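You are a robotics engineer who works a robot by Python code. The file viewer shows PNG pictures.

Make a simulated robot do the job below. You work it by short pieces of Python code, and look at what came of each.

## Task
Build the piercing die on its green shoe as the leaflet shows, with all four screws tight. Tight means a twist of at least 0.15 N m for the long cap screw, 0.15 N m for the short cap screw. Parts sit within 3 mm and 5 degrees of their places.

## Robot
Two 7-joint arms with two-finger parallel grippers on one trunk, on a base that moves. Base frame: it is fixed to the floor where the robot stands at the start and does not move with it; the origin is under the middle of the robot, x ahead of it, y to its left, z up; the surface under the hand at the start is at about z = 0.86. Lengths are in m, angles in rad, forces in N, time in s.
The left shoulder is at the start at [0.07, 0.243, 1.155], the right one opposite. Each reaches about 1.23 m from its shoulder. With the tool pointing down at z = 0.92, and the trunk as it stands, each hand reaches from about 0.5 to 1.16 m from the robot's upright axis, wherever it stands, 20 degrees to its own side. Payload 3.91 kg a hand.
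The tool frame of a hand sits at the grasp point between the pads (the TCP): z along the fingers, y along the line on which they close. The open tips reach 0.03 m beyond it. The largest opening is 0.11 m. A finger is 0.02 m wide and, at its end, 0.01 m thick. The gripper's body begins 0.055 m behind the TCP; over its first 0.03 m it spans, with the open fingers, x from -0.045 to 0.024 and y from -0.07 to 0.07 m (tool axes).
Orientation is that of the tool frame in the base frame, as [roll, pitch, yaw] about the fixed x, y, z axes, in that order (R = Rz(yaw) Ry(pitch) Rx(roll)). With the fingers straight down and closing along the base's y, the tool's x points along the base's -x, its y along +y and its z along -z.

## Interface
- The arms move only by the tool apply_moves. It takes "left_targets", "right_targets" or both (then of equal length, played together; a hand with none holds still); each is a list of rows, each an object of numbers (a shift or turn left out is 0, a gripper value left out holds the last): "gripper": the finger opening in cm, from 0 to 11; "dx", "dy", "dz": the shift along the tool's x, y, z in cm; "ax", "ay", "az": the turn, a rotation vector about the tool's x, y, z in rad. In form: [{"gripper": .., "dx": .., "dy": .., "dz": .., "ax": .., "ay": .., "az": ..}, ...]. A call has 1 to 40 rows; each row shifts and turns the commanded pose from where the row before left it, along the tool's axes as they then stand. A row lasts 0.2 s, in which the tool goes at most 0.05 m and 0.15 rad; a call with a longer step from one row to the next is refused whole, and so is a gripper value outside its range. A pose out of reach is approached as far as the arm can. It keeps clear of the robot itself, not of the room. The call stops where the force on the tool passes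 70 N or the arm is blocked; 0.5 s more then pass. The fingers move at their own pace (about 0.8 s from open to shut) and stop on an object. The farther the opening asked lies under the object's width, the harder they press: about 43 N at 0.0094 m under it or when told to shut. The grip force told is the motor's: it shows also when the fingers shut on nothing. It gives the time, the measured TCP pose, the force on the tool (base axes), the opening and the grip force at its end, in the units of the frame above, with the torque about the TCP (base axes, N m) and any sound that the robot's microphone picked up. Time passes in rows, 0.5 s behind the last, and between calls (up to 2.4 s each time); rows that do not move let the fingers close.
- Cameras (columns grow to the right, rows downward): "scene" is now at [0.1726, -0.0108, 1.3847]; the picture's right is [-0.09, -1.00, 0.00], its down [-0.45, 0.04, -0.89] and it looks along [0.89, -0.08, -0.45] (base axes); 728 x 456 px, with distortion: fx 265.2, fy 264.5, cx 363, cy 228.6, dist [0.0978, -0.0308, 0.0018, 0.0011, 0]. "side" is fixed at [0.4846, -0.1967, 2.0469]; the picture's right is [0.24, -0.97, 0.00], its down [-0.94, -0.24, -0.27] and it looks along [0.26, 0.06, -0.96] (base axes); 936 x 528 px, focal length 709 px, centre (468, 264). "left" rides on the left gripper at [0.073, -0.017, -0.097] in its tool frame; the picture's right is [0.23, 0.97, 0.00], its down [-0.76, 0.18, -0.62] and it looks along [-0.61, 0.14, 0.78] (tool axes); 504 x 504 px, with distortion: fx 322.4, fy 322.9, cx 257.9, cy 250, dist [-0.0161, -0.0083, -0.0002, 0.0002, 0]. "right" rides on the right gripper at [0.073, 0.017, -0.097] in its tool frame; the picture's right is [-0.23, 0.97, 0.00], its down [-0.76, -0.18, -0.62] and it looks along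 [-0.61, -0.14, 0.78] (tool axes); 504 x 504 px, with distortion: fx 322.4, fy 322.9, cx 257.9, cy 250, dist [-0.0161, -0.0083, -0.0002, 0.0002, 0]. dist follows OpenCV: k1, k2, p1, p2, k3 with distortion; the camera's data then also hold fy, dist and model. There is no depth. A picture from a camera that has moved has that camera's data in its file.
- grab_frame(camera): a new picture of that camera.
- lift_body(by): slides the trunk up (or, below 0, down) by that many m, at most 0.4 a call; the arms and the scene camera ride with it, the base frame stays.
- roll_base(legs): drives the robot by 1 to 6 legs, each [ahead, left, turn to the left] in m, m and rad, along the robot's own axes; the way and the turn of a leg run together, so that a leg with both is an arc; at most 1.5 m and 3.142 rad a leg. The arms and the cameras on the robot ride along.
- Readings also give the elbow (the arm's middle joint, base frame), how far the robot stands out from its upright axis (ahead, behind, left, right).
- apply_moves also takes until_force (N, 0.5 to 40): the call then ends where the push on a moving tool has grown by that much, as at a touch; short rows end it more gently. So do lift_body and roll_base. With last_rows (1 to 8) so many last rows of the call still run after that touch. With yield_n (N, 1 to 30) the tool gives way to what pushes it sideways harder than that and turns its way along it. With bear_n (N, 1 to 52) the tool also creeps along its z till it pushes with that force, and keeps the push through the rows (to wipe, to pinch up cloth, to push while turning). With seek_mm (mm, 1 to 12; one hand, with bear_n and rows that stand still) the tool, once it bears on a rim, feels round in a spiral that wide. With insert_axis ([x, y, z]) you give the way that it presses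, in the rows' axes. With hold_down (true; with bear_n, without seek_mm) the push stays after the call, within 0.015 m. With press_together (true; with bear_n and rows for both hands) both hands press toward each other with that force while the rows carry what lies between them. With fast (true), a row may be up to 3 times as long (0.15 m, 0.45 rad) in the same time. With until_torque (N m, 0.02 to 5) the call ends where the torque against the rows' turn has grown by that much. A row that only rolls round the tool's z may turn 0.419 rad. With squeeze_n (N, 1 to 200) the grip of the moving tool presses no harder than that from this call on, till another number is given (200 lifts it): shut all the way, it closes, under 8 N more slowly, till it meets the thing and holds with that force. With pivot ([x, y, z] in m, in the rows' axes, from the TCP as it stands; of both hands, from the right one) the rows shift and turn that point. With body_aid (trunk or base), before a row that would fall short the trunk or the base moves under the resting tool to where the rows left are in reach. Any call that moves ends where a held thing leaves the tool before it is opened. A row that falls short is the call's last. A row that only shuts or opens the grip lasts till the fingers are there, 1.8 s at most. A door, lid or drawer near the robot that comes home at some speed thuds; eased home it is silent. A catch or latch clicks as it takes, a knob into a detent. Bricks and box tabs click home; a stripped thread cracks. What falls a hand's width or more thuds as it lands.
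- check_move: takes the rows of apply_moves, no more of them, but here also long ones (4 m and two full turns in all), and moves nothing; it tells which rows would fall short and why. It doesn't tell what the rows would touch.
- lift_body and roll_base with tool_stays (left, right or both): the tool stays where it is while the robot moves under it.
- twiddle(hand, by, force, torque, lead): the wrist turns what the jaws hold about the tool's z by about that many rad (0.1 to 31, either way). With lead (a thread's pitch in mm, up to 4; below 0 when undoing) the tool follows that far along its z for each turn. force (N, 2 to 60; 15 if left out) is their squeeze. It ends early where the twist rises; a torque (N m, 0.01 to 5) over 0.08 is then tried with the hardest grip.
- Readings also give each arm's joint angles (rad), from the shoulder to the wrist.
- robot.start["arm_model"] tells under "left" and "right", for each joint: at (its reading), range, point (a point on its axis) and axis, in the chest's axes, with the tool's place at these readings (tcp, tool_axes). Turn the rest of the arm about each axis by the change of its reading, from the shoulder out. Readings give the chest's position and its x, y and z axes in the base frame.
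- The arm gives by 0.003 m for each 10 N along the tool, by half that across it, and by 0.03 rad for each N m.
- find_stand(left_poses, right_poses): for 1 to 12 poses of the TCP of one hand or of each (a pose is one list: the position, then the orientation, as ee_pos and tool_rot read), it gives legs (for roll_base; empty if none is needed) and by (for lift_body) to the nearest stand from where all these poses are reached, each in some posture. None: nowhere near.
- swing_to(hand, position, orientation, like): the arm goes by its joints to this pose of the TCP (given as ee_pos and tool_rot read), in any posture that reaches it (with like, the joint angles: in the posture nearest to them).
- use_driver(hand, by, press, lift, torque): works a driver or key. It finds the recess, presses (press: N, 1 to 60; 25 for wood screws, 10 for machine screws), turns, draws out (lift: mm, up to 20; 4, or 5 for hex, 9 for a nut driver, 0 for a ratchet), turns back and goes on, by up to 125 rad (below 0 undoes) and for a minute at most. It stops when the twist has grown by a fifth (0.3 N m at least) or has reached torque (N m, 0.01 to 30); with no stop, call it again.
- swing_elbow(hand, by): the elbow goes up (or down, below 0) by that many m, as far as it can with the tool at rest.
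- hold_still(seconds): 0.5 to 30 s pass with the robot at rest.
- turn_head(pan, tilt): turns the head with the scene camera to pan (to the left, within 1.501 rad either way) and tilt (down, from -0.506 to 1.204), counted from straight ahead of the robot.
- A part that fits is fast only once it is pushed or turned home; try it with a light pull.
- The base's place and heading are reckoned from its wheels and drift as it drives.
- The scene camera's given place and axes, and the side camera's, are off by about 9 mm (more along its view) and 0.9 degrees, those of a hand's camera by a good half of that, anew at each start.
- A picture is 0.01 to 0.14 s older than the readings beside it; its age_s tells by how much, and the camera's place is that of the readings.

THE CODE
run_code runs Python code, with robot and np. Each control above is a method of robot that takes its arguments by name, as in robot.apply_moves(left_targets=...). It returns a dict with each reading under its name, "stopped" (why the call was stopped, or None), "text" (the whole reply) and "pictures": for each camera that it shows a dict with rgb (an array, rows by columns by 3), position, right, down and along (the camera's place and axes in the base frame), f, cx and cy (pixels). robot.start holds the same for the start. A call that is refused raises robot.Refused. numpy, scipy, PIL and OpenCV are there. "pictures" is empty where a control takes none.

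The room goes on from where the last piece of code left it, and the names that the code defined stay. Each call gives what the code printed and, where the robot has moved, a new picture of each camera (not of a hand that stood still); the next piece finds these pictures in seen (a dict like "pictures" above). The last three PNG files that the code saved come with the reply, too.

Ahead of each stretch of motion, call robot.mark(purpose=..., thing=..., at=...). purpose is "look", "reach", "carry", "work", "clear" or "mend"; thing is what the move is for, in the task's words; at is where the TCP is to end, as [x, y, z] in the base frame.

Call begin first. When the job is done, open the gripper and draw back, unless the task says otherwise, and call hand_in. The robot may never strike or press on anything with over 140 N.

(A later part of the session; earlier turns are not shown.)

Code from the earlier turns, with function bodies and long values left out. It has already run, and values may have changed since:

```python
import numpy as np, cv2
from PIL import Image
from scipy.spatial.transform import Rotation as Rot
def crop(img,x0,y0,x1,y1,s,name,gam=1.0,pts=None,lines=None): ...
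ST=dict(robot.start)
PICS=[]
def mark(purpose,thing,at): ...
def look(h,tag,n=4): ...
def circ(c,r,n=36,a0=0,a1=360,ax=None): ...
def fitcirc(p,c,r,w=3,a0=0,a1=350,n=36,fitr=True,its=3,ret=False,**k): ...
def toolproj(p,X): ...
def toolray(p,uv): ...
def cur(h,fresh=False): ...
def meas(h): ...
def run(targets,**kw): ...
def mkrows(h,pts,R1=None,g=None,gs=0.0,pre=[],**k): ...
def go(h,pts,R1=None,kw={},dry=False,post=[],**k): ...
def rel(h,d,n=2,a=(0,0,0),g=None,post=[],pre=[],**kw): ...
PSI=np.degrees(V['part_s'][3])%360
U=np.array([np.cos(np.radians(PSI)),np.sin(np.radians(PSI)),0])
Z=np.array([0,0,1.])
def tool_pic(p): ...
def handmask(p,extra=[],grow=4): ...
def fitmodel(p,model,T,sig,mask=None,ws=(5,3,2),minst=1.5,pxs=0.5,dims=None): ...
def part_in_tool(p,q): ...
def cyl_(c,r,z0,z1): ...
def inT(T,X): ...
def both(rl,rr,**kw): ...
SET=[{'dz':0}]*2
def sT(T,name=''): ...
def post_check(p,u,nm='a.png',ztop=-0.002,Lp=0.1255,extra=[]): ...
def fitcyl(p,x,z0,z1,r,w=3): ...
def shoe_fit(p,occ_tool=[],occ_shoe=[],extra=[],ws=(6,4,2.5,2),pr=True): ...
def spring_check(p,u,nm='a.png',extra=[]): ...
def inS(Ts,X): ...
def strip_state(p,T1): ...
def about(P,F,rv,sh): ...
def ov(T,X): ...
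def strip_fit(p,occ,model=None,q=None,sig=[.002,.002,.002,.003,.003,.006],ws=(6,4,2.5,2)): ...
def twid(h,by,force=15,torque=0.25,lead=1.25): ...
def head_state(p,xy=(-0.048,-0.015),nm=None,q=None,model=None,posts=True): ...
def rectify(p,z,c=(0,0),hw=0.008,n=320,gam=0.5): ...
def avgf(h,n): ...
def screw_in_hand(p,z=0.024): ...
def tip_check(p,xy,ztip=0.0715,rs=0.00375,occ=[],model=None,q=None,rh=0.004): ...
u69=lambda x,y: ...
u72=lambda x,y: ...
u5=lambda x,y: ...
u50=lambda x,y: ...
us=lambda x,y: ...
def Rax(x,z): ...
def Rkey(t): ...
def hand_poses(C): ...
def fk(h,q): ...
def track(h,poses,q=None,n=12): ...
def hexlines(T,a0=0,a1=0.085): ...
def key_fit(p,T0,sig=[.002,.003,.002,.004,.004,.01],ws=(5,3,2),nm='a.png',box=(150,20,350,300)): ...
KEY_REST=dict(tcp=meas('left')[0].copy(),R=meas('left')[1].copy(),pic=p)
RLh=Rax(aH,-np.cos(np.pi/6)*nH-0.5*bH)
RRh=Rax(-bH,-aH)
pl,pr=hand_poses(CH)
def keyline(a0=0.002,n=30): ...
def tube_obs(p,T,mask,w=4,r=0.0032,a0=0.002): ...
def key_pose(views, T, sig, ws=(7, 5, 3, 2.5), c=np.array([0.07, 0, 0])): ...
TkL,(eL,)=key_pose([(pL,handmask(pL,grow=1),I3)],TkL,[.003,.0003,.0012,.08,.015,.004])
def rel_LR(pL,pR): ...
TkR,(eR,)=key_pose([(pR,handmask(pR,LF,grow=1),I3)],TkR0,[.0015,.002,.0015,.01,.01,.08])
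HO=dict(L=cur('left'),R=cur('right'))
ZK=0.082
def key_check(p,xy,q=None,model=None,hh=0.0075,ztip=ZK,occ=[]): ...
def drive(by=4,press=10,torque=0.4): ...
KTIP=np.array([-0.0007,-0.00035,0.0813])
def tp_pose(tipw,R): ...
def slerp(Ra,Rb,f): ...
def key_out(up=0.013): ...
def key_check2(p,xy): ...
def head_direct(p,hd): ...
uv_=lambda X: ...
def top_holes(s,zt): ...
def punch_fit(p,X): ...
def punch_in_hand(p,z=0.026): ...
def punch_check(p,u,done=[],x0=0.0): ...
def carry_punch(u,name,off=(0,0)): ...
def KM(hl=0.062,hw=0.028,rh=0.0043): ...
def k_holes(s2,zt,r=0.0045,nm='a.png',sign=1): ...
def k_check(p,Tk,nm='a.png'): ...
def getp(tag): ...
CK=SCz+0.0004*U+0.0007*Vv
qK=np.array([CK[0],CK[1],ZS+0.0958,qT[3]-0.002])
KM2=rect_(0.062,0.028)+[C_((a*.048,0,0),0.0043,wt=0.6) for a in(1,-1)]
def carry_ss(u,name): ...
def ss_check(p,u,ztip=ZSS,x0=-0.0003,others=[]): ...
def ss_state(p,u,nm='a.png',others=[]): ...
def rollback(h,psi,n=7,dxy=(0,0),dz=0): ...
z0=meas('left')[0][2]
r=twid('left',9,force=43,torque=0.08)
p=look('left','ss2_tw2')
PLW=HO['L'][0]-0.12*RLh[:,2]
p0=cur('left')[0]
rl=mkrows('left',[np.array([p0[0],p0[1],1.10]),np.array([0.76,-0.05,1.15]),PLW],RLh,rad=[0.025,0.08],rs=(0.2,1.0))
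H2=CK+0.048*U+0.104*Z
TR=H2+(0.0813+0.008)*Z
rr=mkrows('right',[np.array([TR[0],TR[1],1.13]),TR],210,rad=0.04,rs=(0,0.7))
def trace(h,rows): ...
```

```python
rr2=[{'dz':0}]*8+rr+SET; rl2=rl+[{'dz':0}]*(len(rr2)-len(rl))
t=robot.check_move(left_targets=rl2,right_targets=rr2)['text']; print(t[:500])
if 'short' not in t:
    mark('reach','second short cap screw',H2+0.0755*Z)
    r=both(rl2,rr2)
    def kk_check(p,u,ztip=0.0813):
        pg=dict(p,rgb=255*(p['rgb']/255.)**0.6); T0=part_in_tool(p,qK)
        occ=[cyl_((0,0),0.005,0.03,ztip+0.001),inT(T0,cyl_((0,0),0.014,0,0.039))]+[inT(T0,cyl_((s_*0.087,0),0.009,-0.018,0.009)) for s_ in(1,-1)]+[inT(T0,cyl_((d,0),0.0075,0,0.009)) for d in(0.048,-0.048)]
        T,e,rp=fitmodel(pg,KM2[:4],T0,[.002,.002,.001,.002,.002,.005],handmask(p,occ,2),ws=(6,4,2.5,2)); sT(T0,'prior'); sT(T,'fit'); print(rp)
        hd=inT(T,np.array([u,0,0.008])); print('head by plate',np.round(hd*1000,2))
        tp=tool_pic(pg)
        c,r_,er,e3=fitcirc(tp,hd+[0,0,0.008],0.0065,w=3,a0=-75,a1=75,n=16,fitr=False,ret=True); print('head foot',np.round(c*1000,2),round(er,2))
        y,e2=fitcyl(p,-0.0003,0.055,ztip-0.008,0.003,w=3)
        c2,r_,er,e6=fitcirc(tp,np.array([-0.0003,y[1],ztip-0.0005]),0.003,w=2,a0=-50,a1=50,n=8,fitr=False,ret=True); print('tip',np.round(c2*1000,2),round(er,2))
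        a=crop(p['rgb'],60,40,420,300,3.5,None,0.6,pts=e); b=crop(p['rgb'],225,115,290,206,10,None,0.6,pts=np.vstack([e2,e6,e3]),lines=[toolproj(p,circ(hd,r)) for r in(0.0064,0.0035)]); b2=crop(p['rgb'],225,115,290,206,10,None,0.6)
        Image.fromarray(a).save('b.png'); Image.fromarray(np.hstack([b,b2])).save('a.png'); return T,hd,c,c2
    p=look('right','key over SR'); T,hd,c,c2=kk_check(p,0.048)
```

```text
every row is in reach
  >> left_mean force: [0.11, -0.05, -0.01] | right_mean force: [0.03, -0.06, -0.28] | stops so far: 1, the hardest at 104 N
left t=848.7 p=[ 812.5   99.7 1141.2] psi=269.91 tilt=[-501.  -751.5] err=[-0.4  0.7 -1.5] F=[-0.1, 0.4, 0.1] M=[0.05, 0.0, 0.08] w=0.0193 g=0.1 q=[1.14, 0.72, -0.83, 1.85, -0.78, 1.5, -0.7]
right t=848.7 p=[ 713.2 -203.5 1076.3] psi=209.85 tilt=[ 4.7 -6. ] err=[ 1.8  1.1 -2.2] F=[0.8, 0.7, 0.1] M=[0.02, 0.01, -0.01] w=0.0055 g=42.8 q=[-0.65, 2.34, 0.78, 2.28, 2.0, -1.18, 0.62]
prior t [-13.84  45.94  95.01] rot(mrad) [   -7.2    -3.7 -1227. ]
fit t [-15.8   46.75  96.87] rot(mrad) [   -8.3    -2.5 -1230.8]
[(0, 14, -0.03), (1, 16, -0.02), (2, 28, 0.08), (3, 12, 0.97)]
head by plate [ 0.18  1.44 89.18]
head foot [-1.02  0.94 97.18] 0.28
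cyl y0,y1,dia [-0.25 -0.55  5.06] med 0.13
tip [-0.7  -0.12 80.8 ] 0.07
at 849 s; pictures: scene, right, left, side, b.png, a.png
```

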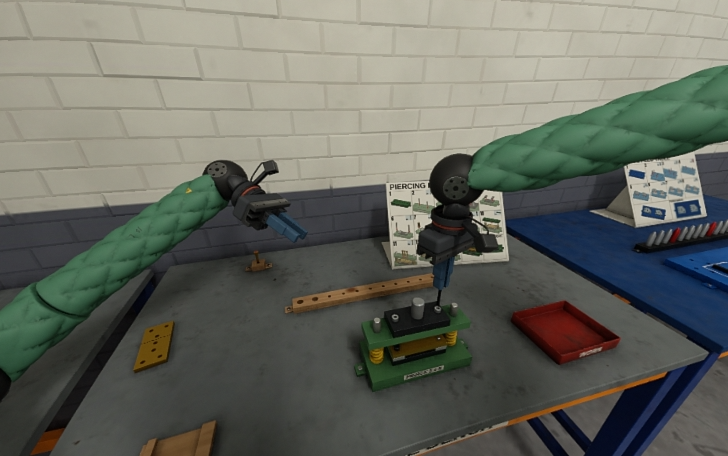

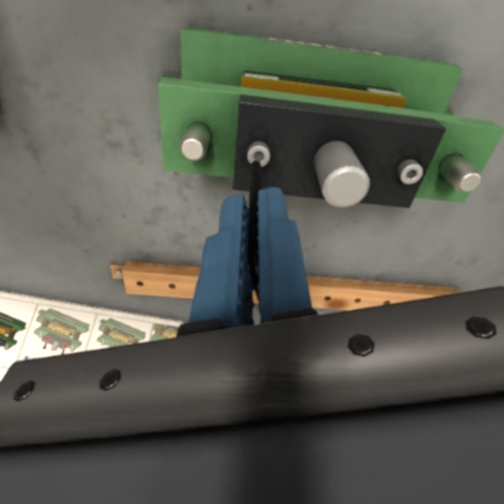

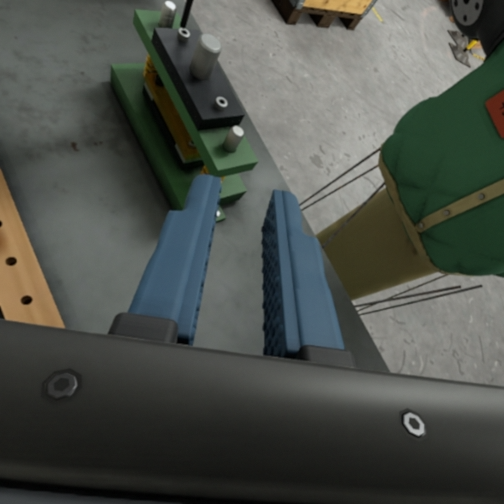

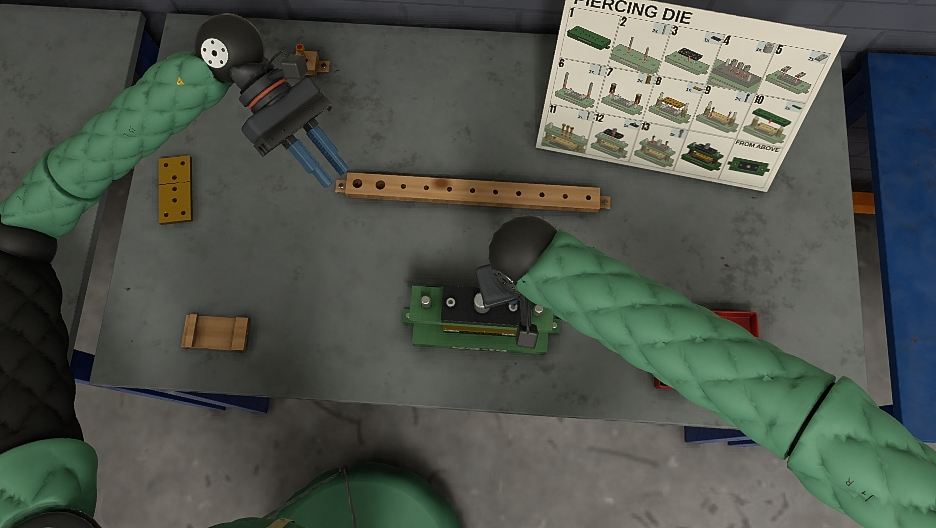

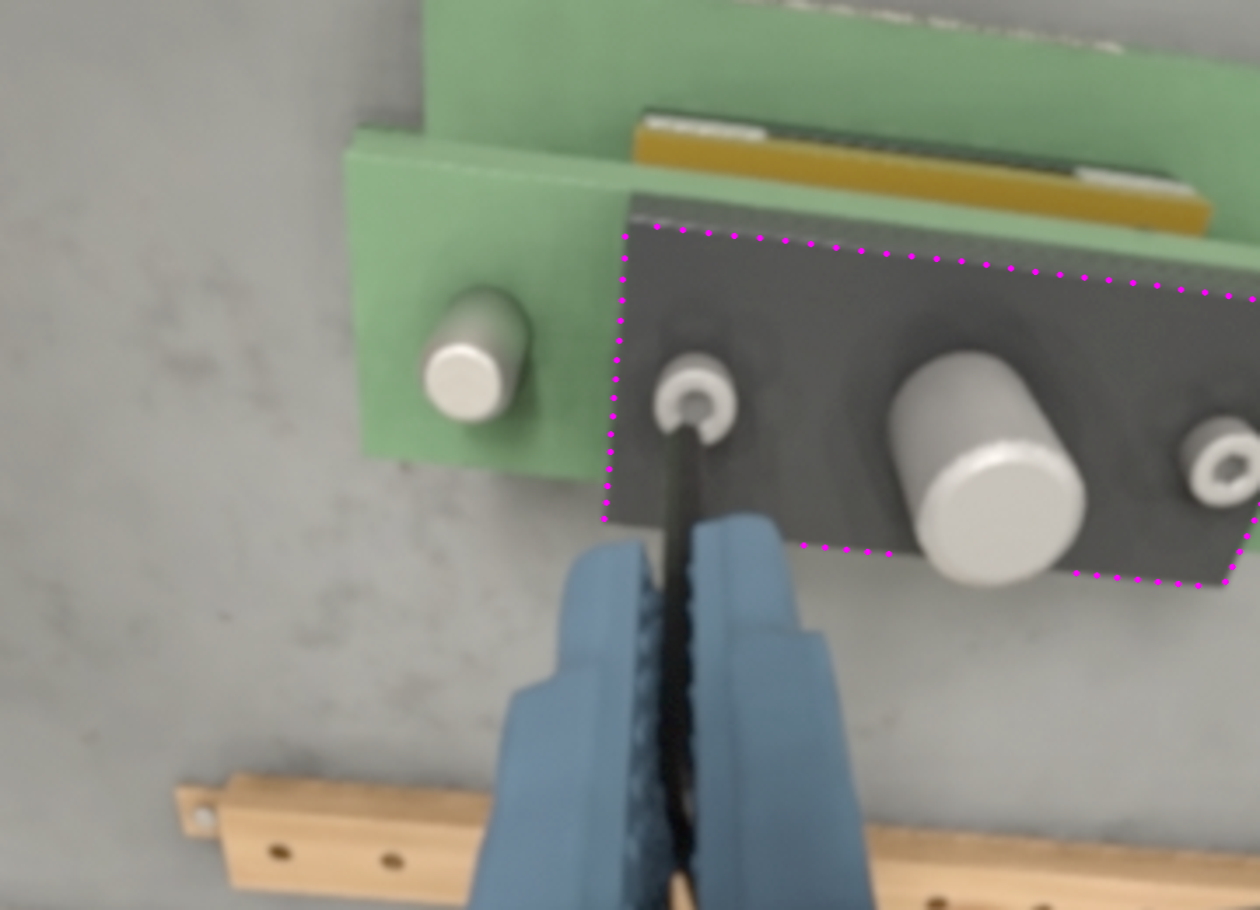

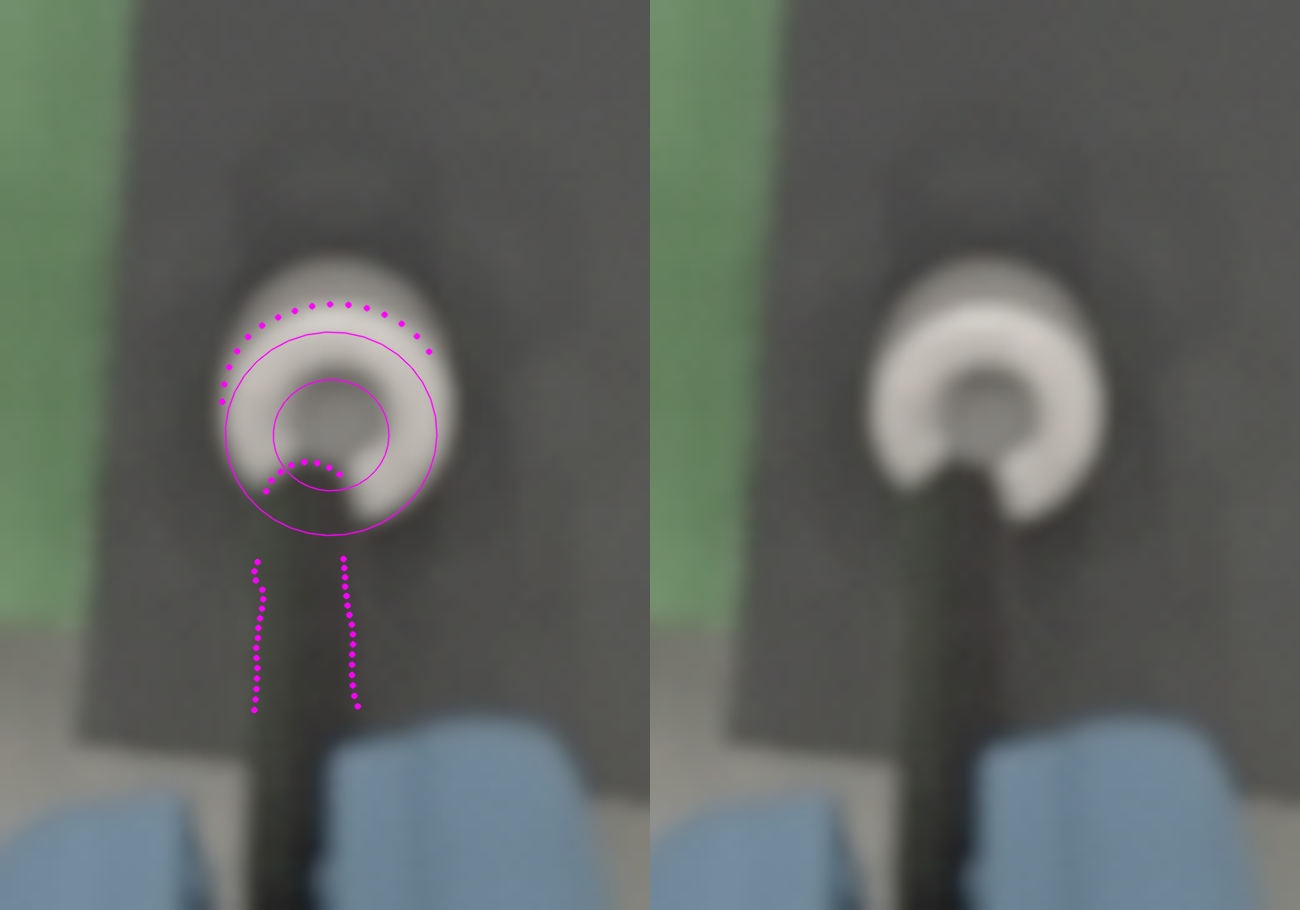

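```python
def heads2(p,u,ztip=0.0813,nm='a.png'):
    T0=part_in_tool(p,qK); tp=tool_pic(dict(p,rgb=255*(p['rgb']/255.)**1.3))
    def both_(dz,C=None):
        out=[];eps=[]
        for k,uu in enumerate((u,-u)):
            X=inT(T0,np.array([uu,0,0.008]))+[0,0,dz]
            if C is not None: X[:2]=C[k][:2]
            kw=dict(a0=-125,a1=125,n=22) if k==0 else dict(a0=0,a1=345,n=24)
            c,r_,er,e=fitcirc(tp,X,0.0062,w=4 if C is None else 2.5,ret=True,sign=-1,**kw); out.append(c); eps.append(e); 
            if C is not None: print('  ',np.round(c*1000,2),round(r_*2000,2),round(er,2))
        return out,np.vstack(eps)
    C,e=both_(0.0); C,e=both_(0.0,C)
    d=np.linalg.norm(C[0]-C[1]); dz=(0.096/d-1)*(C[0][2]+0.097); print('spacing',round(d*1000,2),'dz',round(dz*1000,2))
    o,v=toolray(p,toolproj(p,C[0])[0]); v=v[0]; hd=o+v*(C[0][2]+dz-o[2])/v[2]; print('head top',np.round(hd*1000,2))
    b=crop(p['rgb'],225,115,290,206,10,None,0.7,pts=e,lines=[toolproj(p,circ(hd,r)) for r in(0.0033,)]+[toolproj(p,circ([KTIP[0],KTIP[1],ztip],0.0031))]); b2=crop(p['rgb'],225,115,290,206,10,None,0.7)
    Image.fromarray(np.hstack([b,b2])).save(nm); return hd
hd=heads2(p,0.048)
pL=look('left','key from left'); crop(pL['rgb'],150,0,230,70,12,'b.png',0.7)
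```

```text
[ 2.17  2.22 87.34] 13.28 0.06
   [-30.26  92.18  86.69] 13.24 0.06
spacing 95.63 dz 0.72
head top [ 1.89  2.16 88.05]
at 849 s; pictures: a.png, b.png
```

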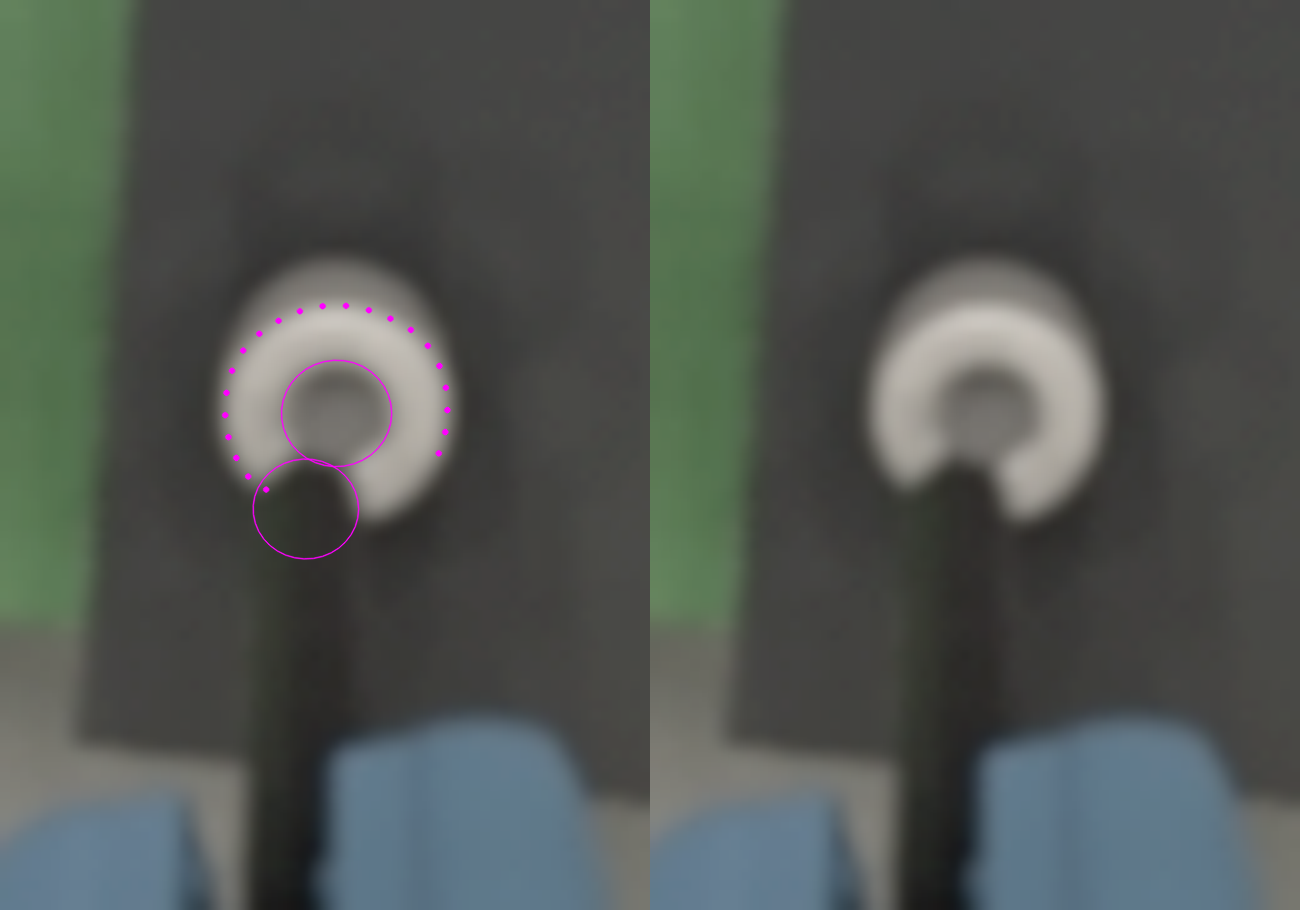

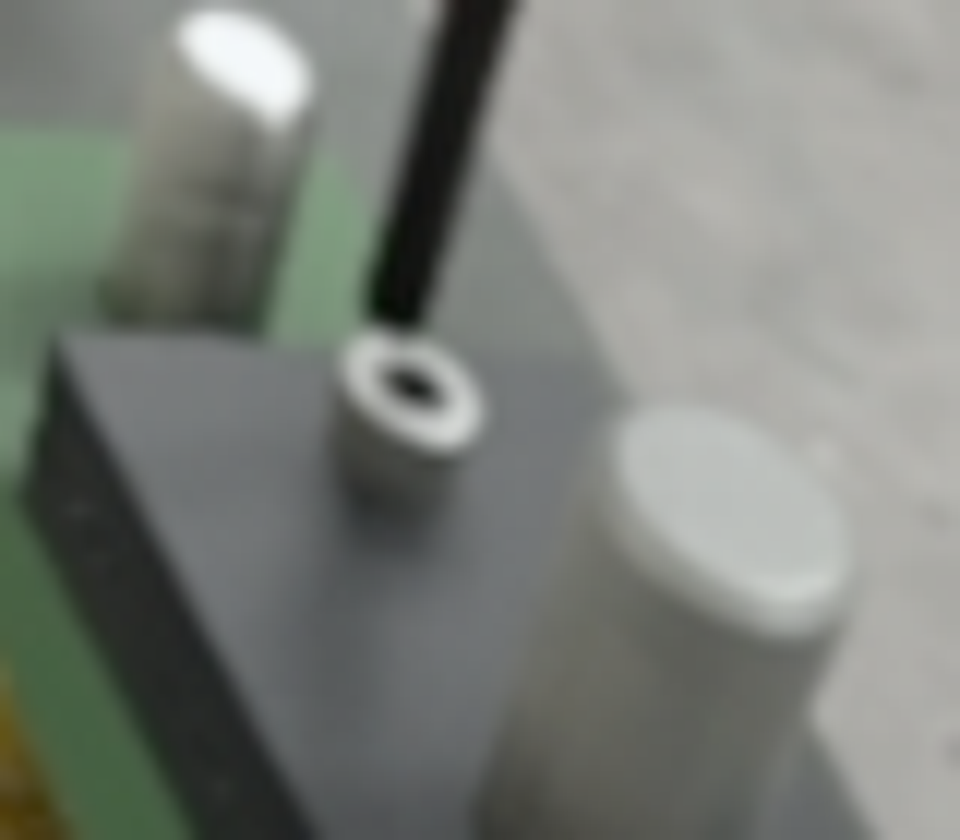

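```python
r=rel('right',[0.0014,0.0020,0.0048],3,post=SET)
p=look('right','key over SR2'); hd=heads2(p,0.048)
pL=look('left','key from left'); crop(pL['rgb'],150,0,230,70,12,'b.png',0.7)
```

```text
>> left_mean force: [0.2, -0.05, 0.35] | right_mean force: [0.05, 0.01, -0.35] | stops so far: 1, the hardest at 104 N
right t=849.7 p=[ 710.6 -203.5 1071.4] psi=209.93 tilt=[ 4.6 -4.1] err=[ 0.8 -0.4 -1.4] F=[0.6, 0.9, -0.2] M=[-0.04, 0.01, 0.02] w=0.0055 g=43.3 q=[-0.65, 2.34, 0.77, 2.29, 2.0, -1.17, 0.63]
   [ 0.14 -0.39 82.48] 13.29 0.07
   [-32.09  89.07  82.01] 13.17 0.06
spacing 95.09 dz 1.71
head top [-0.57 -0.56 84.19]
at 850 s; pictures: scene, right, side, a.png, b.png
```

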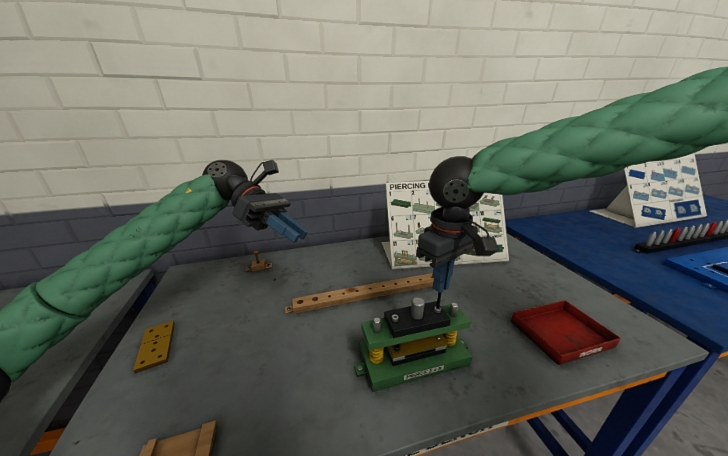

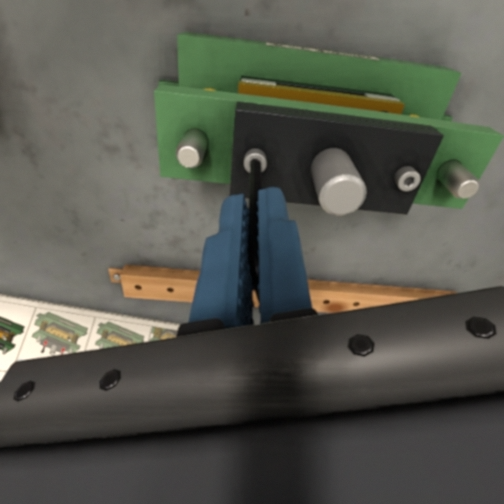

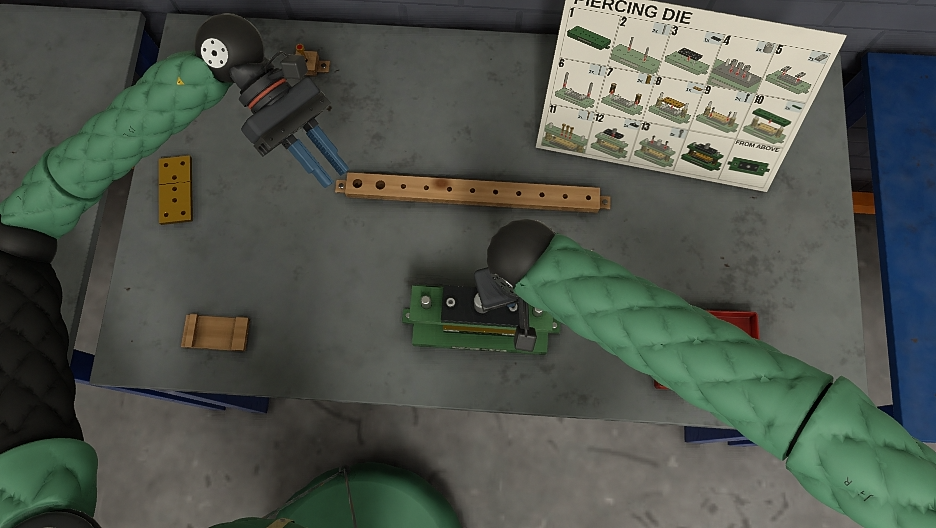

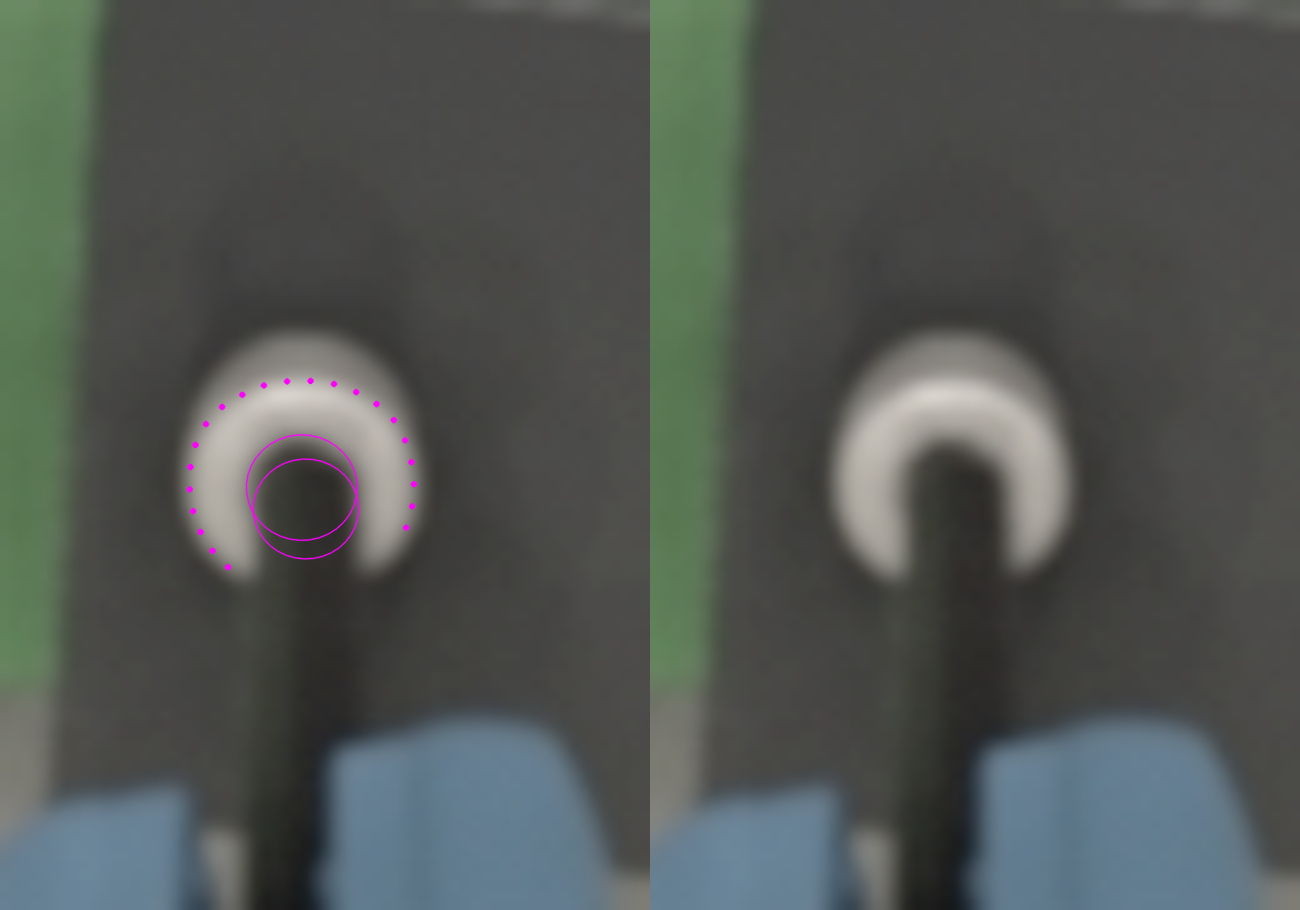

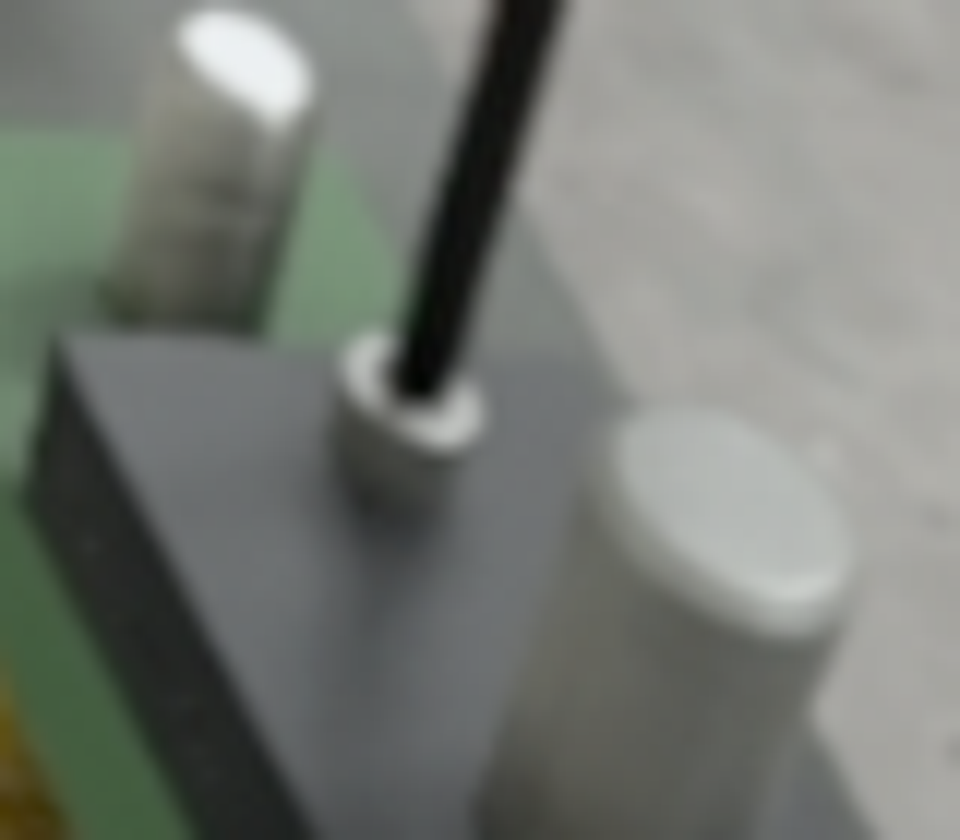

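```python
mark('work','second short cap screw',H2+0.0755*Z)
z0=meas('right')[0][2]
r=run({'right':[dict(dx=0.01,dy=-0.025,dz=0.1),dict(dz=0),dict(dz=0)]+[dict(az=0.05)]*32},bear_n=8,until_torque=0.32,pivot=[-0.0005,-0.0002,0.081])
print('sank',round((z0-meas('right')[0][2])*1000,2)); print(r['text'][-400:])
p=look('right','key turned SR'); a=crop(p['rgb'],225,125,290,216,10,None,0.7)
pL=look('left','key from left'); b=crop(pL['rgb'],150,0,230,70,13,None,0.7); Image.fromarray(np.hstack([a,b])).save('a.png')
```

```text
>> stops so far: 1, the hardest at 104 N | stopped in row 20 (right hand): the torque grew by the amount asked; the commanded pose is now the measured one
right t=857.2 p=[ 709.6 -203.8 1066.2] psi=165.98 tilt=[  2.9 -13.9] err=[-0.4 -0.4 -5.5] F=[0.3, -2.2, 1.4] M=[-0.08, 0.04, 0.09] w=0.0057 g=42.8 q=[-0.57, 2.43, 0.64, 2.29, 2.05, -1.06, 1.35]
sank 5.27
.598, 0.342]
robot x, y, heading: [0.1442, -0.0037, 0.001]
stands out: [0.835, 0.27, 0.678, 0.677]
chest position: [0.1559, -0.0003, 1.1514]
chest axes: [[1.0, 0.0019, -0.0087], [-0.0019, 1.0, 0.0], [0.0087, 0.0, 1.0]]
head pan, tilt: [-0.091, 0.457]
stops so far: 1, the hardest at 104 N
stopped in row 20 (right hand): the torque grew by the amount asked; the commanded pose is now the measured one
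at 857 s; pictures: scene, right, side, a.png
```

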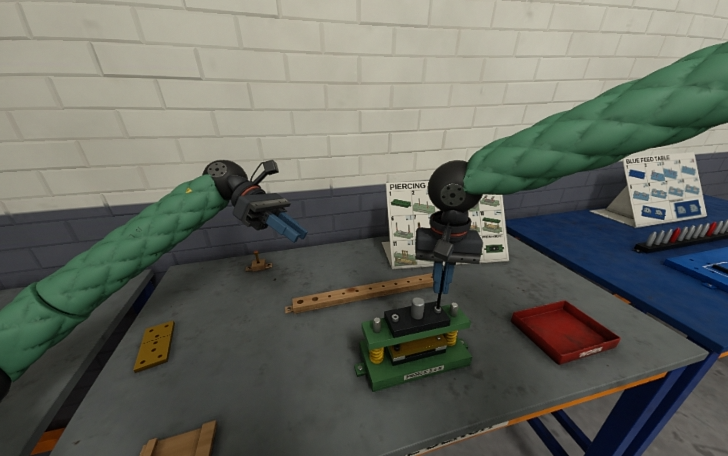

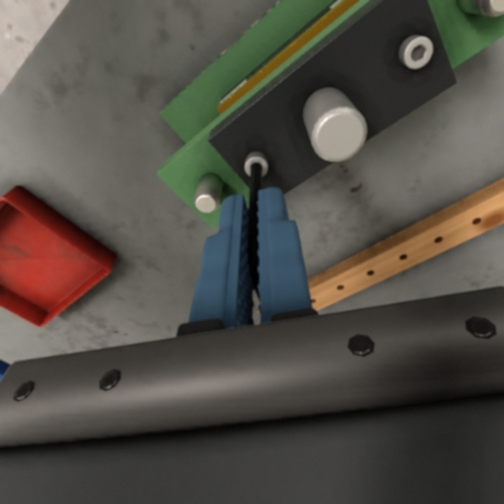

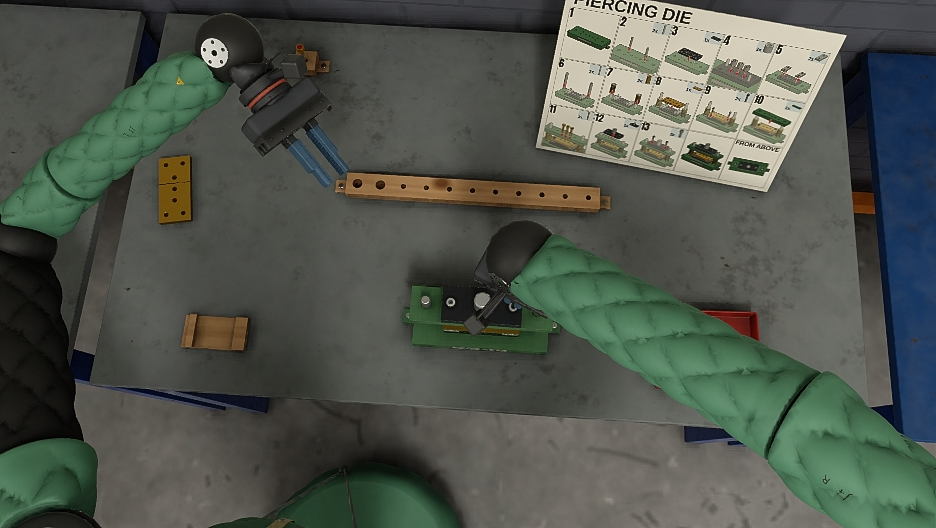

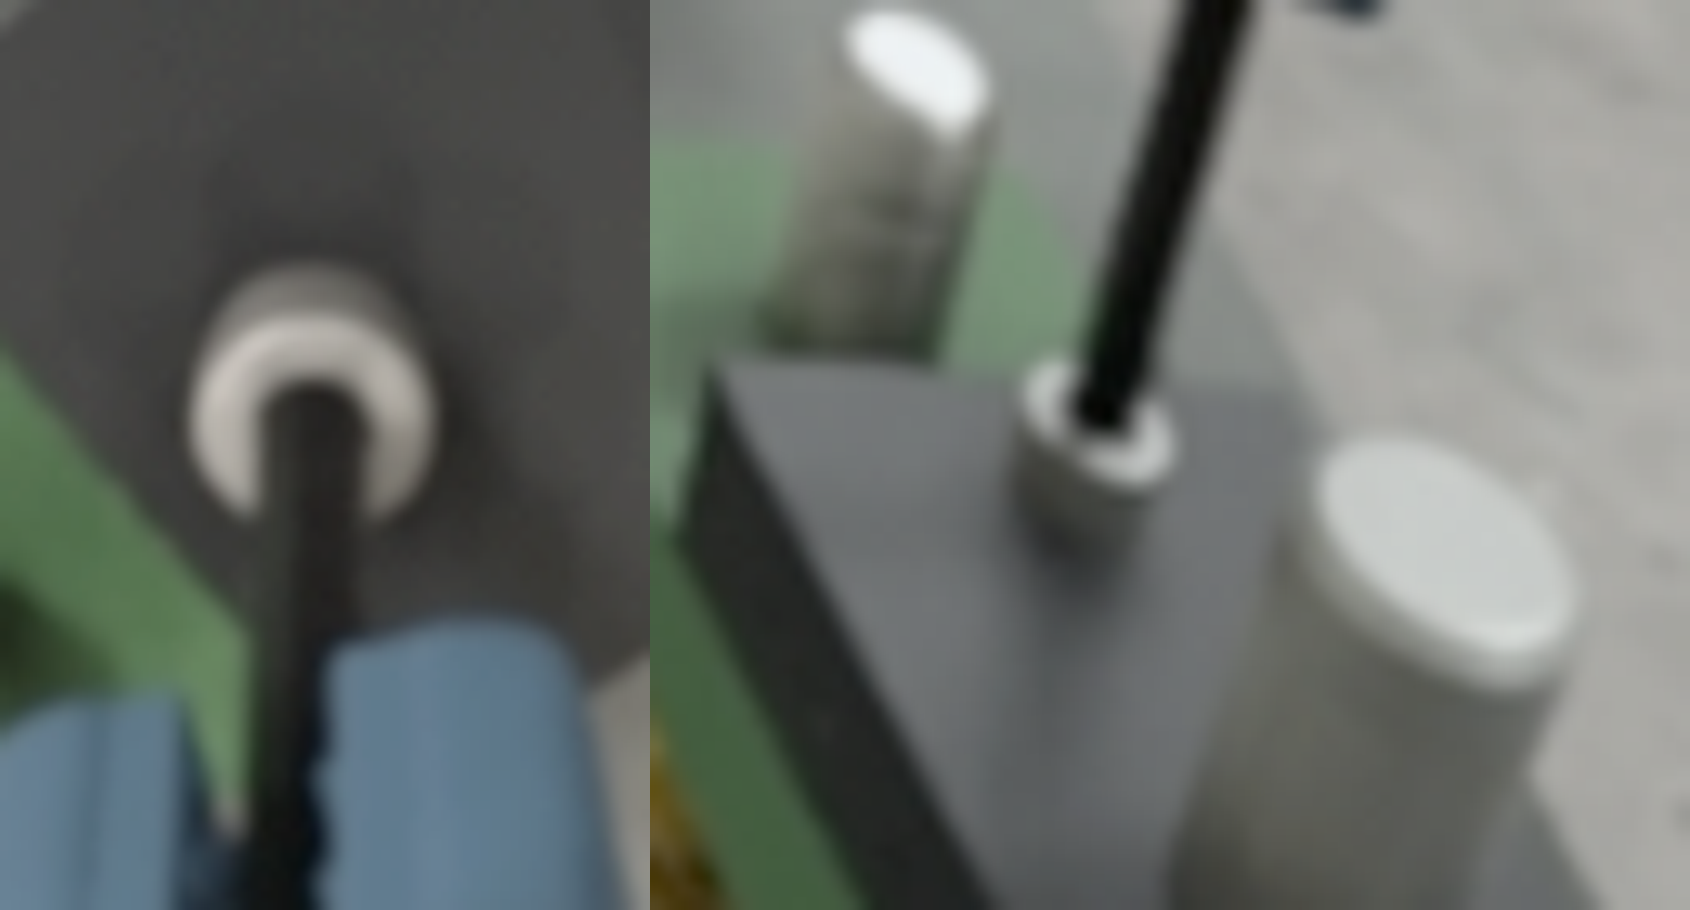

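```python
ps0=np.degrees(np.arctan2(meas('right')[1][1,0],meas('right')[1][0,0]))
r=run({'right':[dict(az=0.015)]*3+[dict(dz=0)]*3},pivot=[-0.0005,-0.0002,0.079])
print(r['right_moment'], r.get('sound'), [l for l in r['text'].split('\n') if 'sound' in l or 'heard' in l])
```

```text
>> left_mean force: [-0.26, 0.0, 0.15] | right_mean force: [0.35, -3.06, -1.77] | stops so far: 1, the hardest at 104 N
right t=858.5 p=[ 709.8 -202.6 1066.6] psi=163.65 tilt=[  3.5 -15.1] err=[0.2 1.2 0.4] F=[0.7, -2.3, -2.7] M=[-0.05, 0.05, 0.31] w=0.0057 g=43.4 q=[-0.62, 2.38, 0.72, 2.29, 2.01, -1.13, 1.43]
[-0.05, 0.05, 0.31] None []
at 859 s; pictures: scene, side
```

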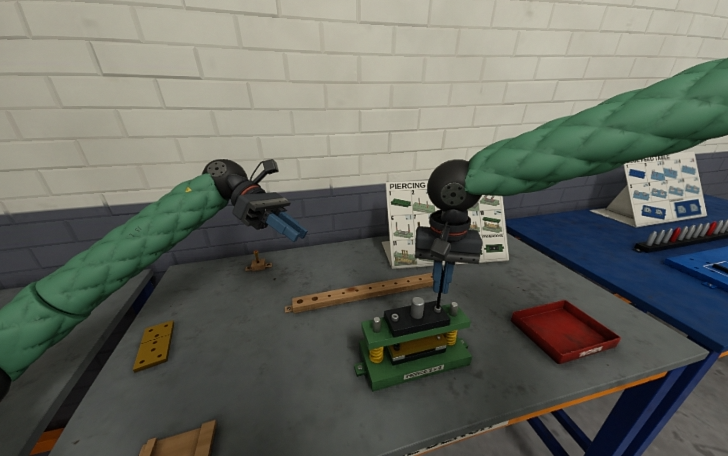

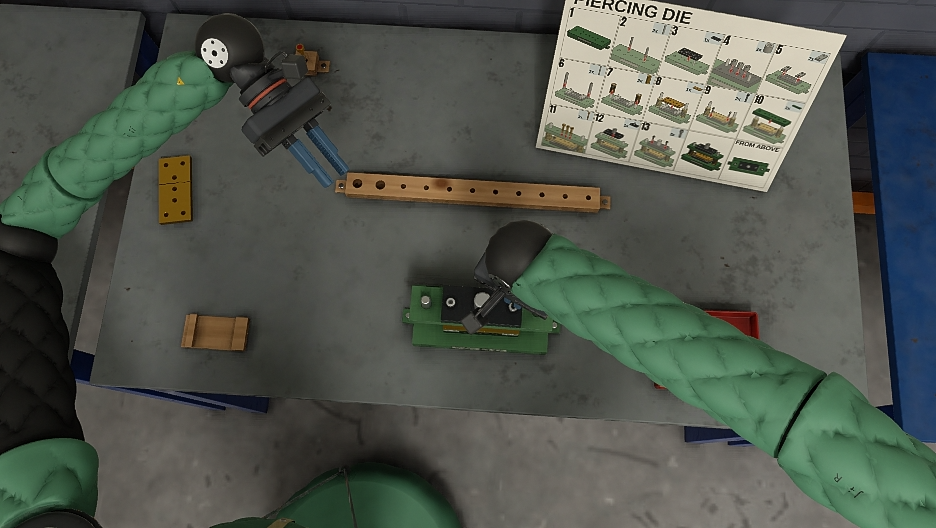

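```python
mark('clear','second short cap screw',cur('right')[0]+0.013*Z)
r=key_out()
print(r['stopped'])
if r['stopped'] is None and abs(r['right_contact_force'][2])<4:
    H1=CK-0.048*U+0.104*Z; TR=H1+(0.0813+0.0075)*Z; p0=cur('right')[0]
    mark('reach','first short cap screw',H1+0.0775*Z)
    r=go('right',[np.array([p0[0],p0[1],1.122]),np.array([TR[0],TR[1],1.122]),TR],210,rad=[0.025,0.025],rs=(0.05,0.8),post=SET)
    p=look('right','key over SL'); hd=heads2(p,-0.048)
    pL=look('left','key from left'); crop(pL['rgb'],185,60,265,130,12,'b.png',0.7)
```

```text
>> stops so far: 1, the hardest at 104 N
right t=860.0 p=[ 708.7 -203.7 1081. ] psi=167.10 tilt=[ 9.1 -8.5] err=[-0.9  0.5  0.8] F=[-0.5, 0.0, 1.4] M=[0.04, 0.0, 0.0] w=0.0057 g=42.9 q=[-0.61, 2.36, 0.74, 2.29, 2.03, -1.15, 1.36]
None
  >> left_mean force: [0.41, -0.21, -0.1] | right_mean force: [0.08, 0.1, -0.53] | stops so far: 1, the hardest at 104 N
right t=862.6 p=[ 695.7 -109.3 1078.8] psi=209.90 tilt=[ 1.7 -1.6] err=[1.6 0.8 0.8] F=[0.0, 0.9, 0.1] M=[-0.01, 0.0, -0.01] w=0.0053 g=43.2 q=[-0.8, 2.46, 0.99, 2.28, 2.0, -1.19, 0.82]
   [ 0.98  0.67 89.81] 13.34 0.05
   [ 33.59 -89.16  90.  ] 13.21 0.05
spacing 95.56 dz 0.86
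head top [ 0.64  0.59 90.67]
at 863 s; pictures: scene, right, side, a.png, b.png
```

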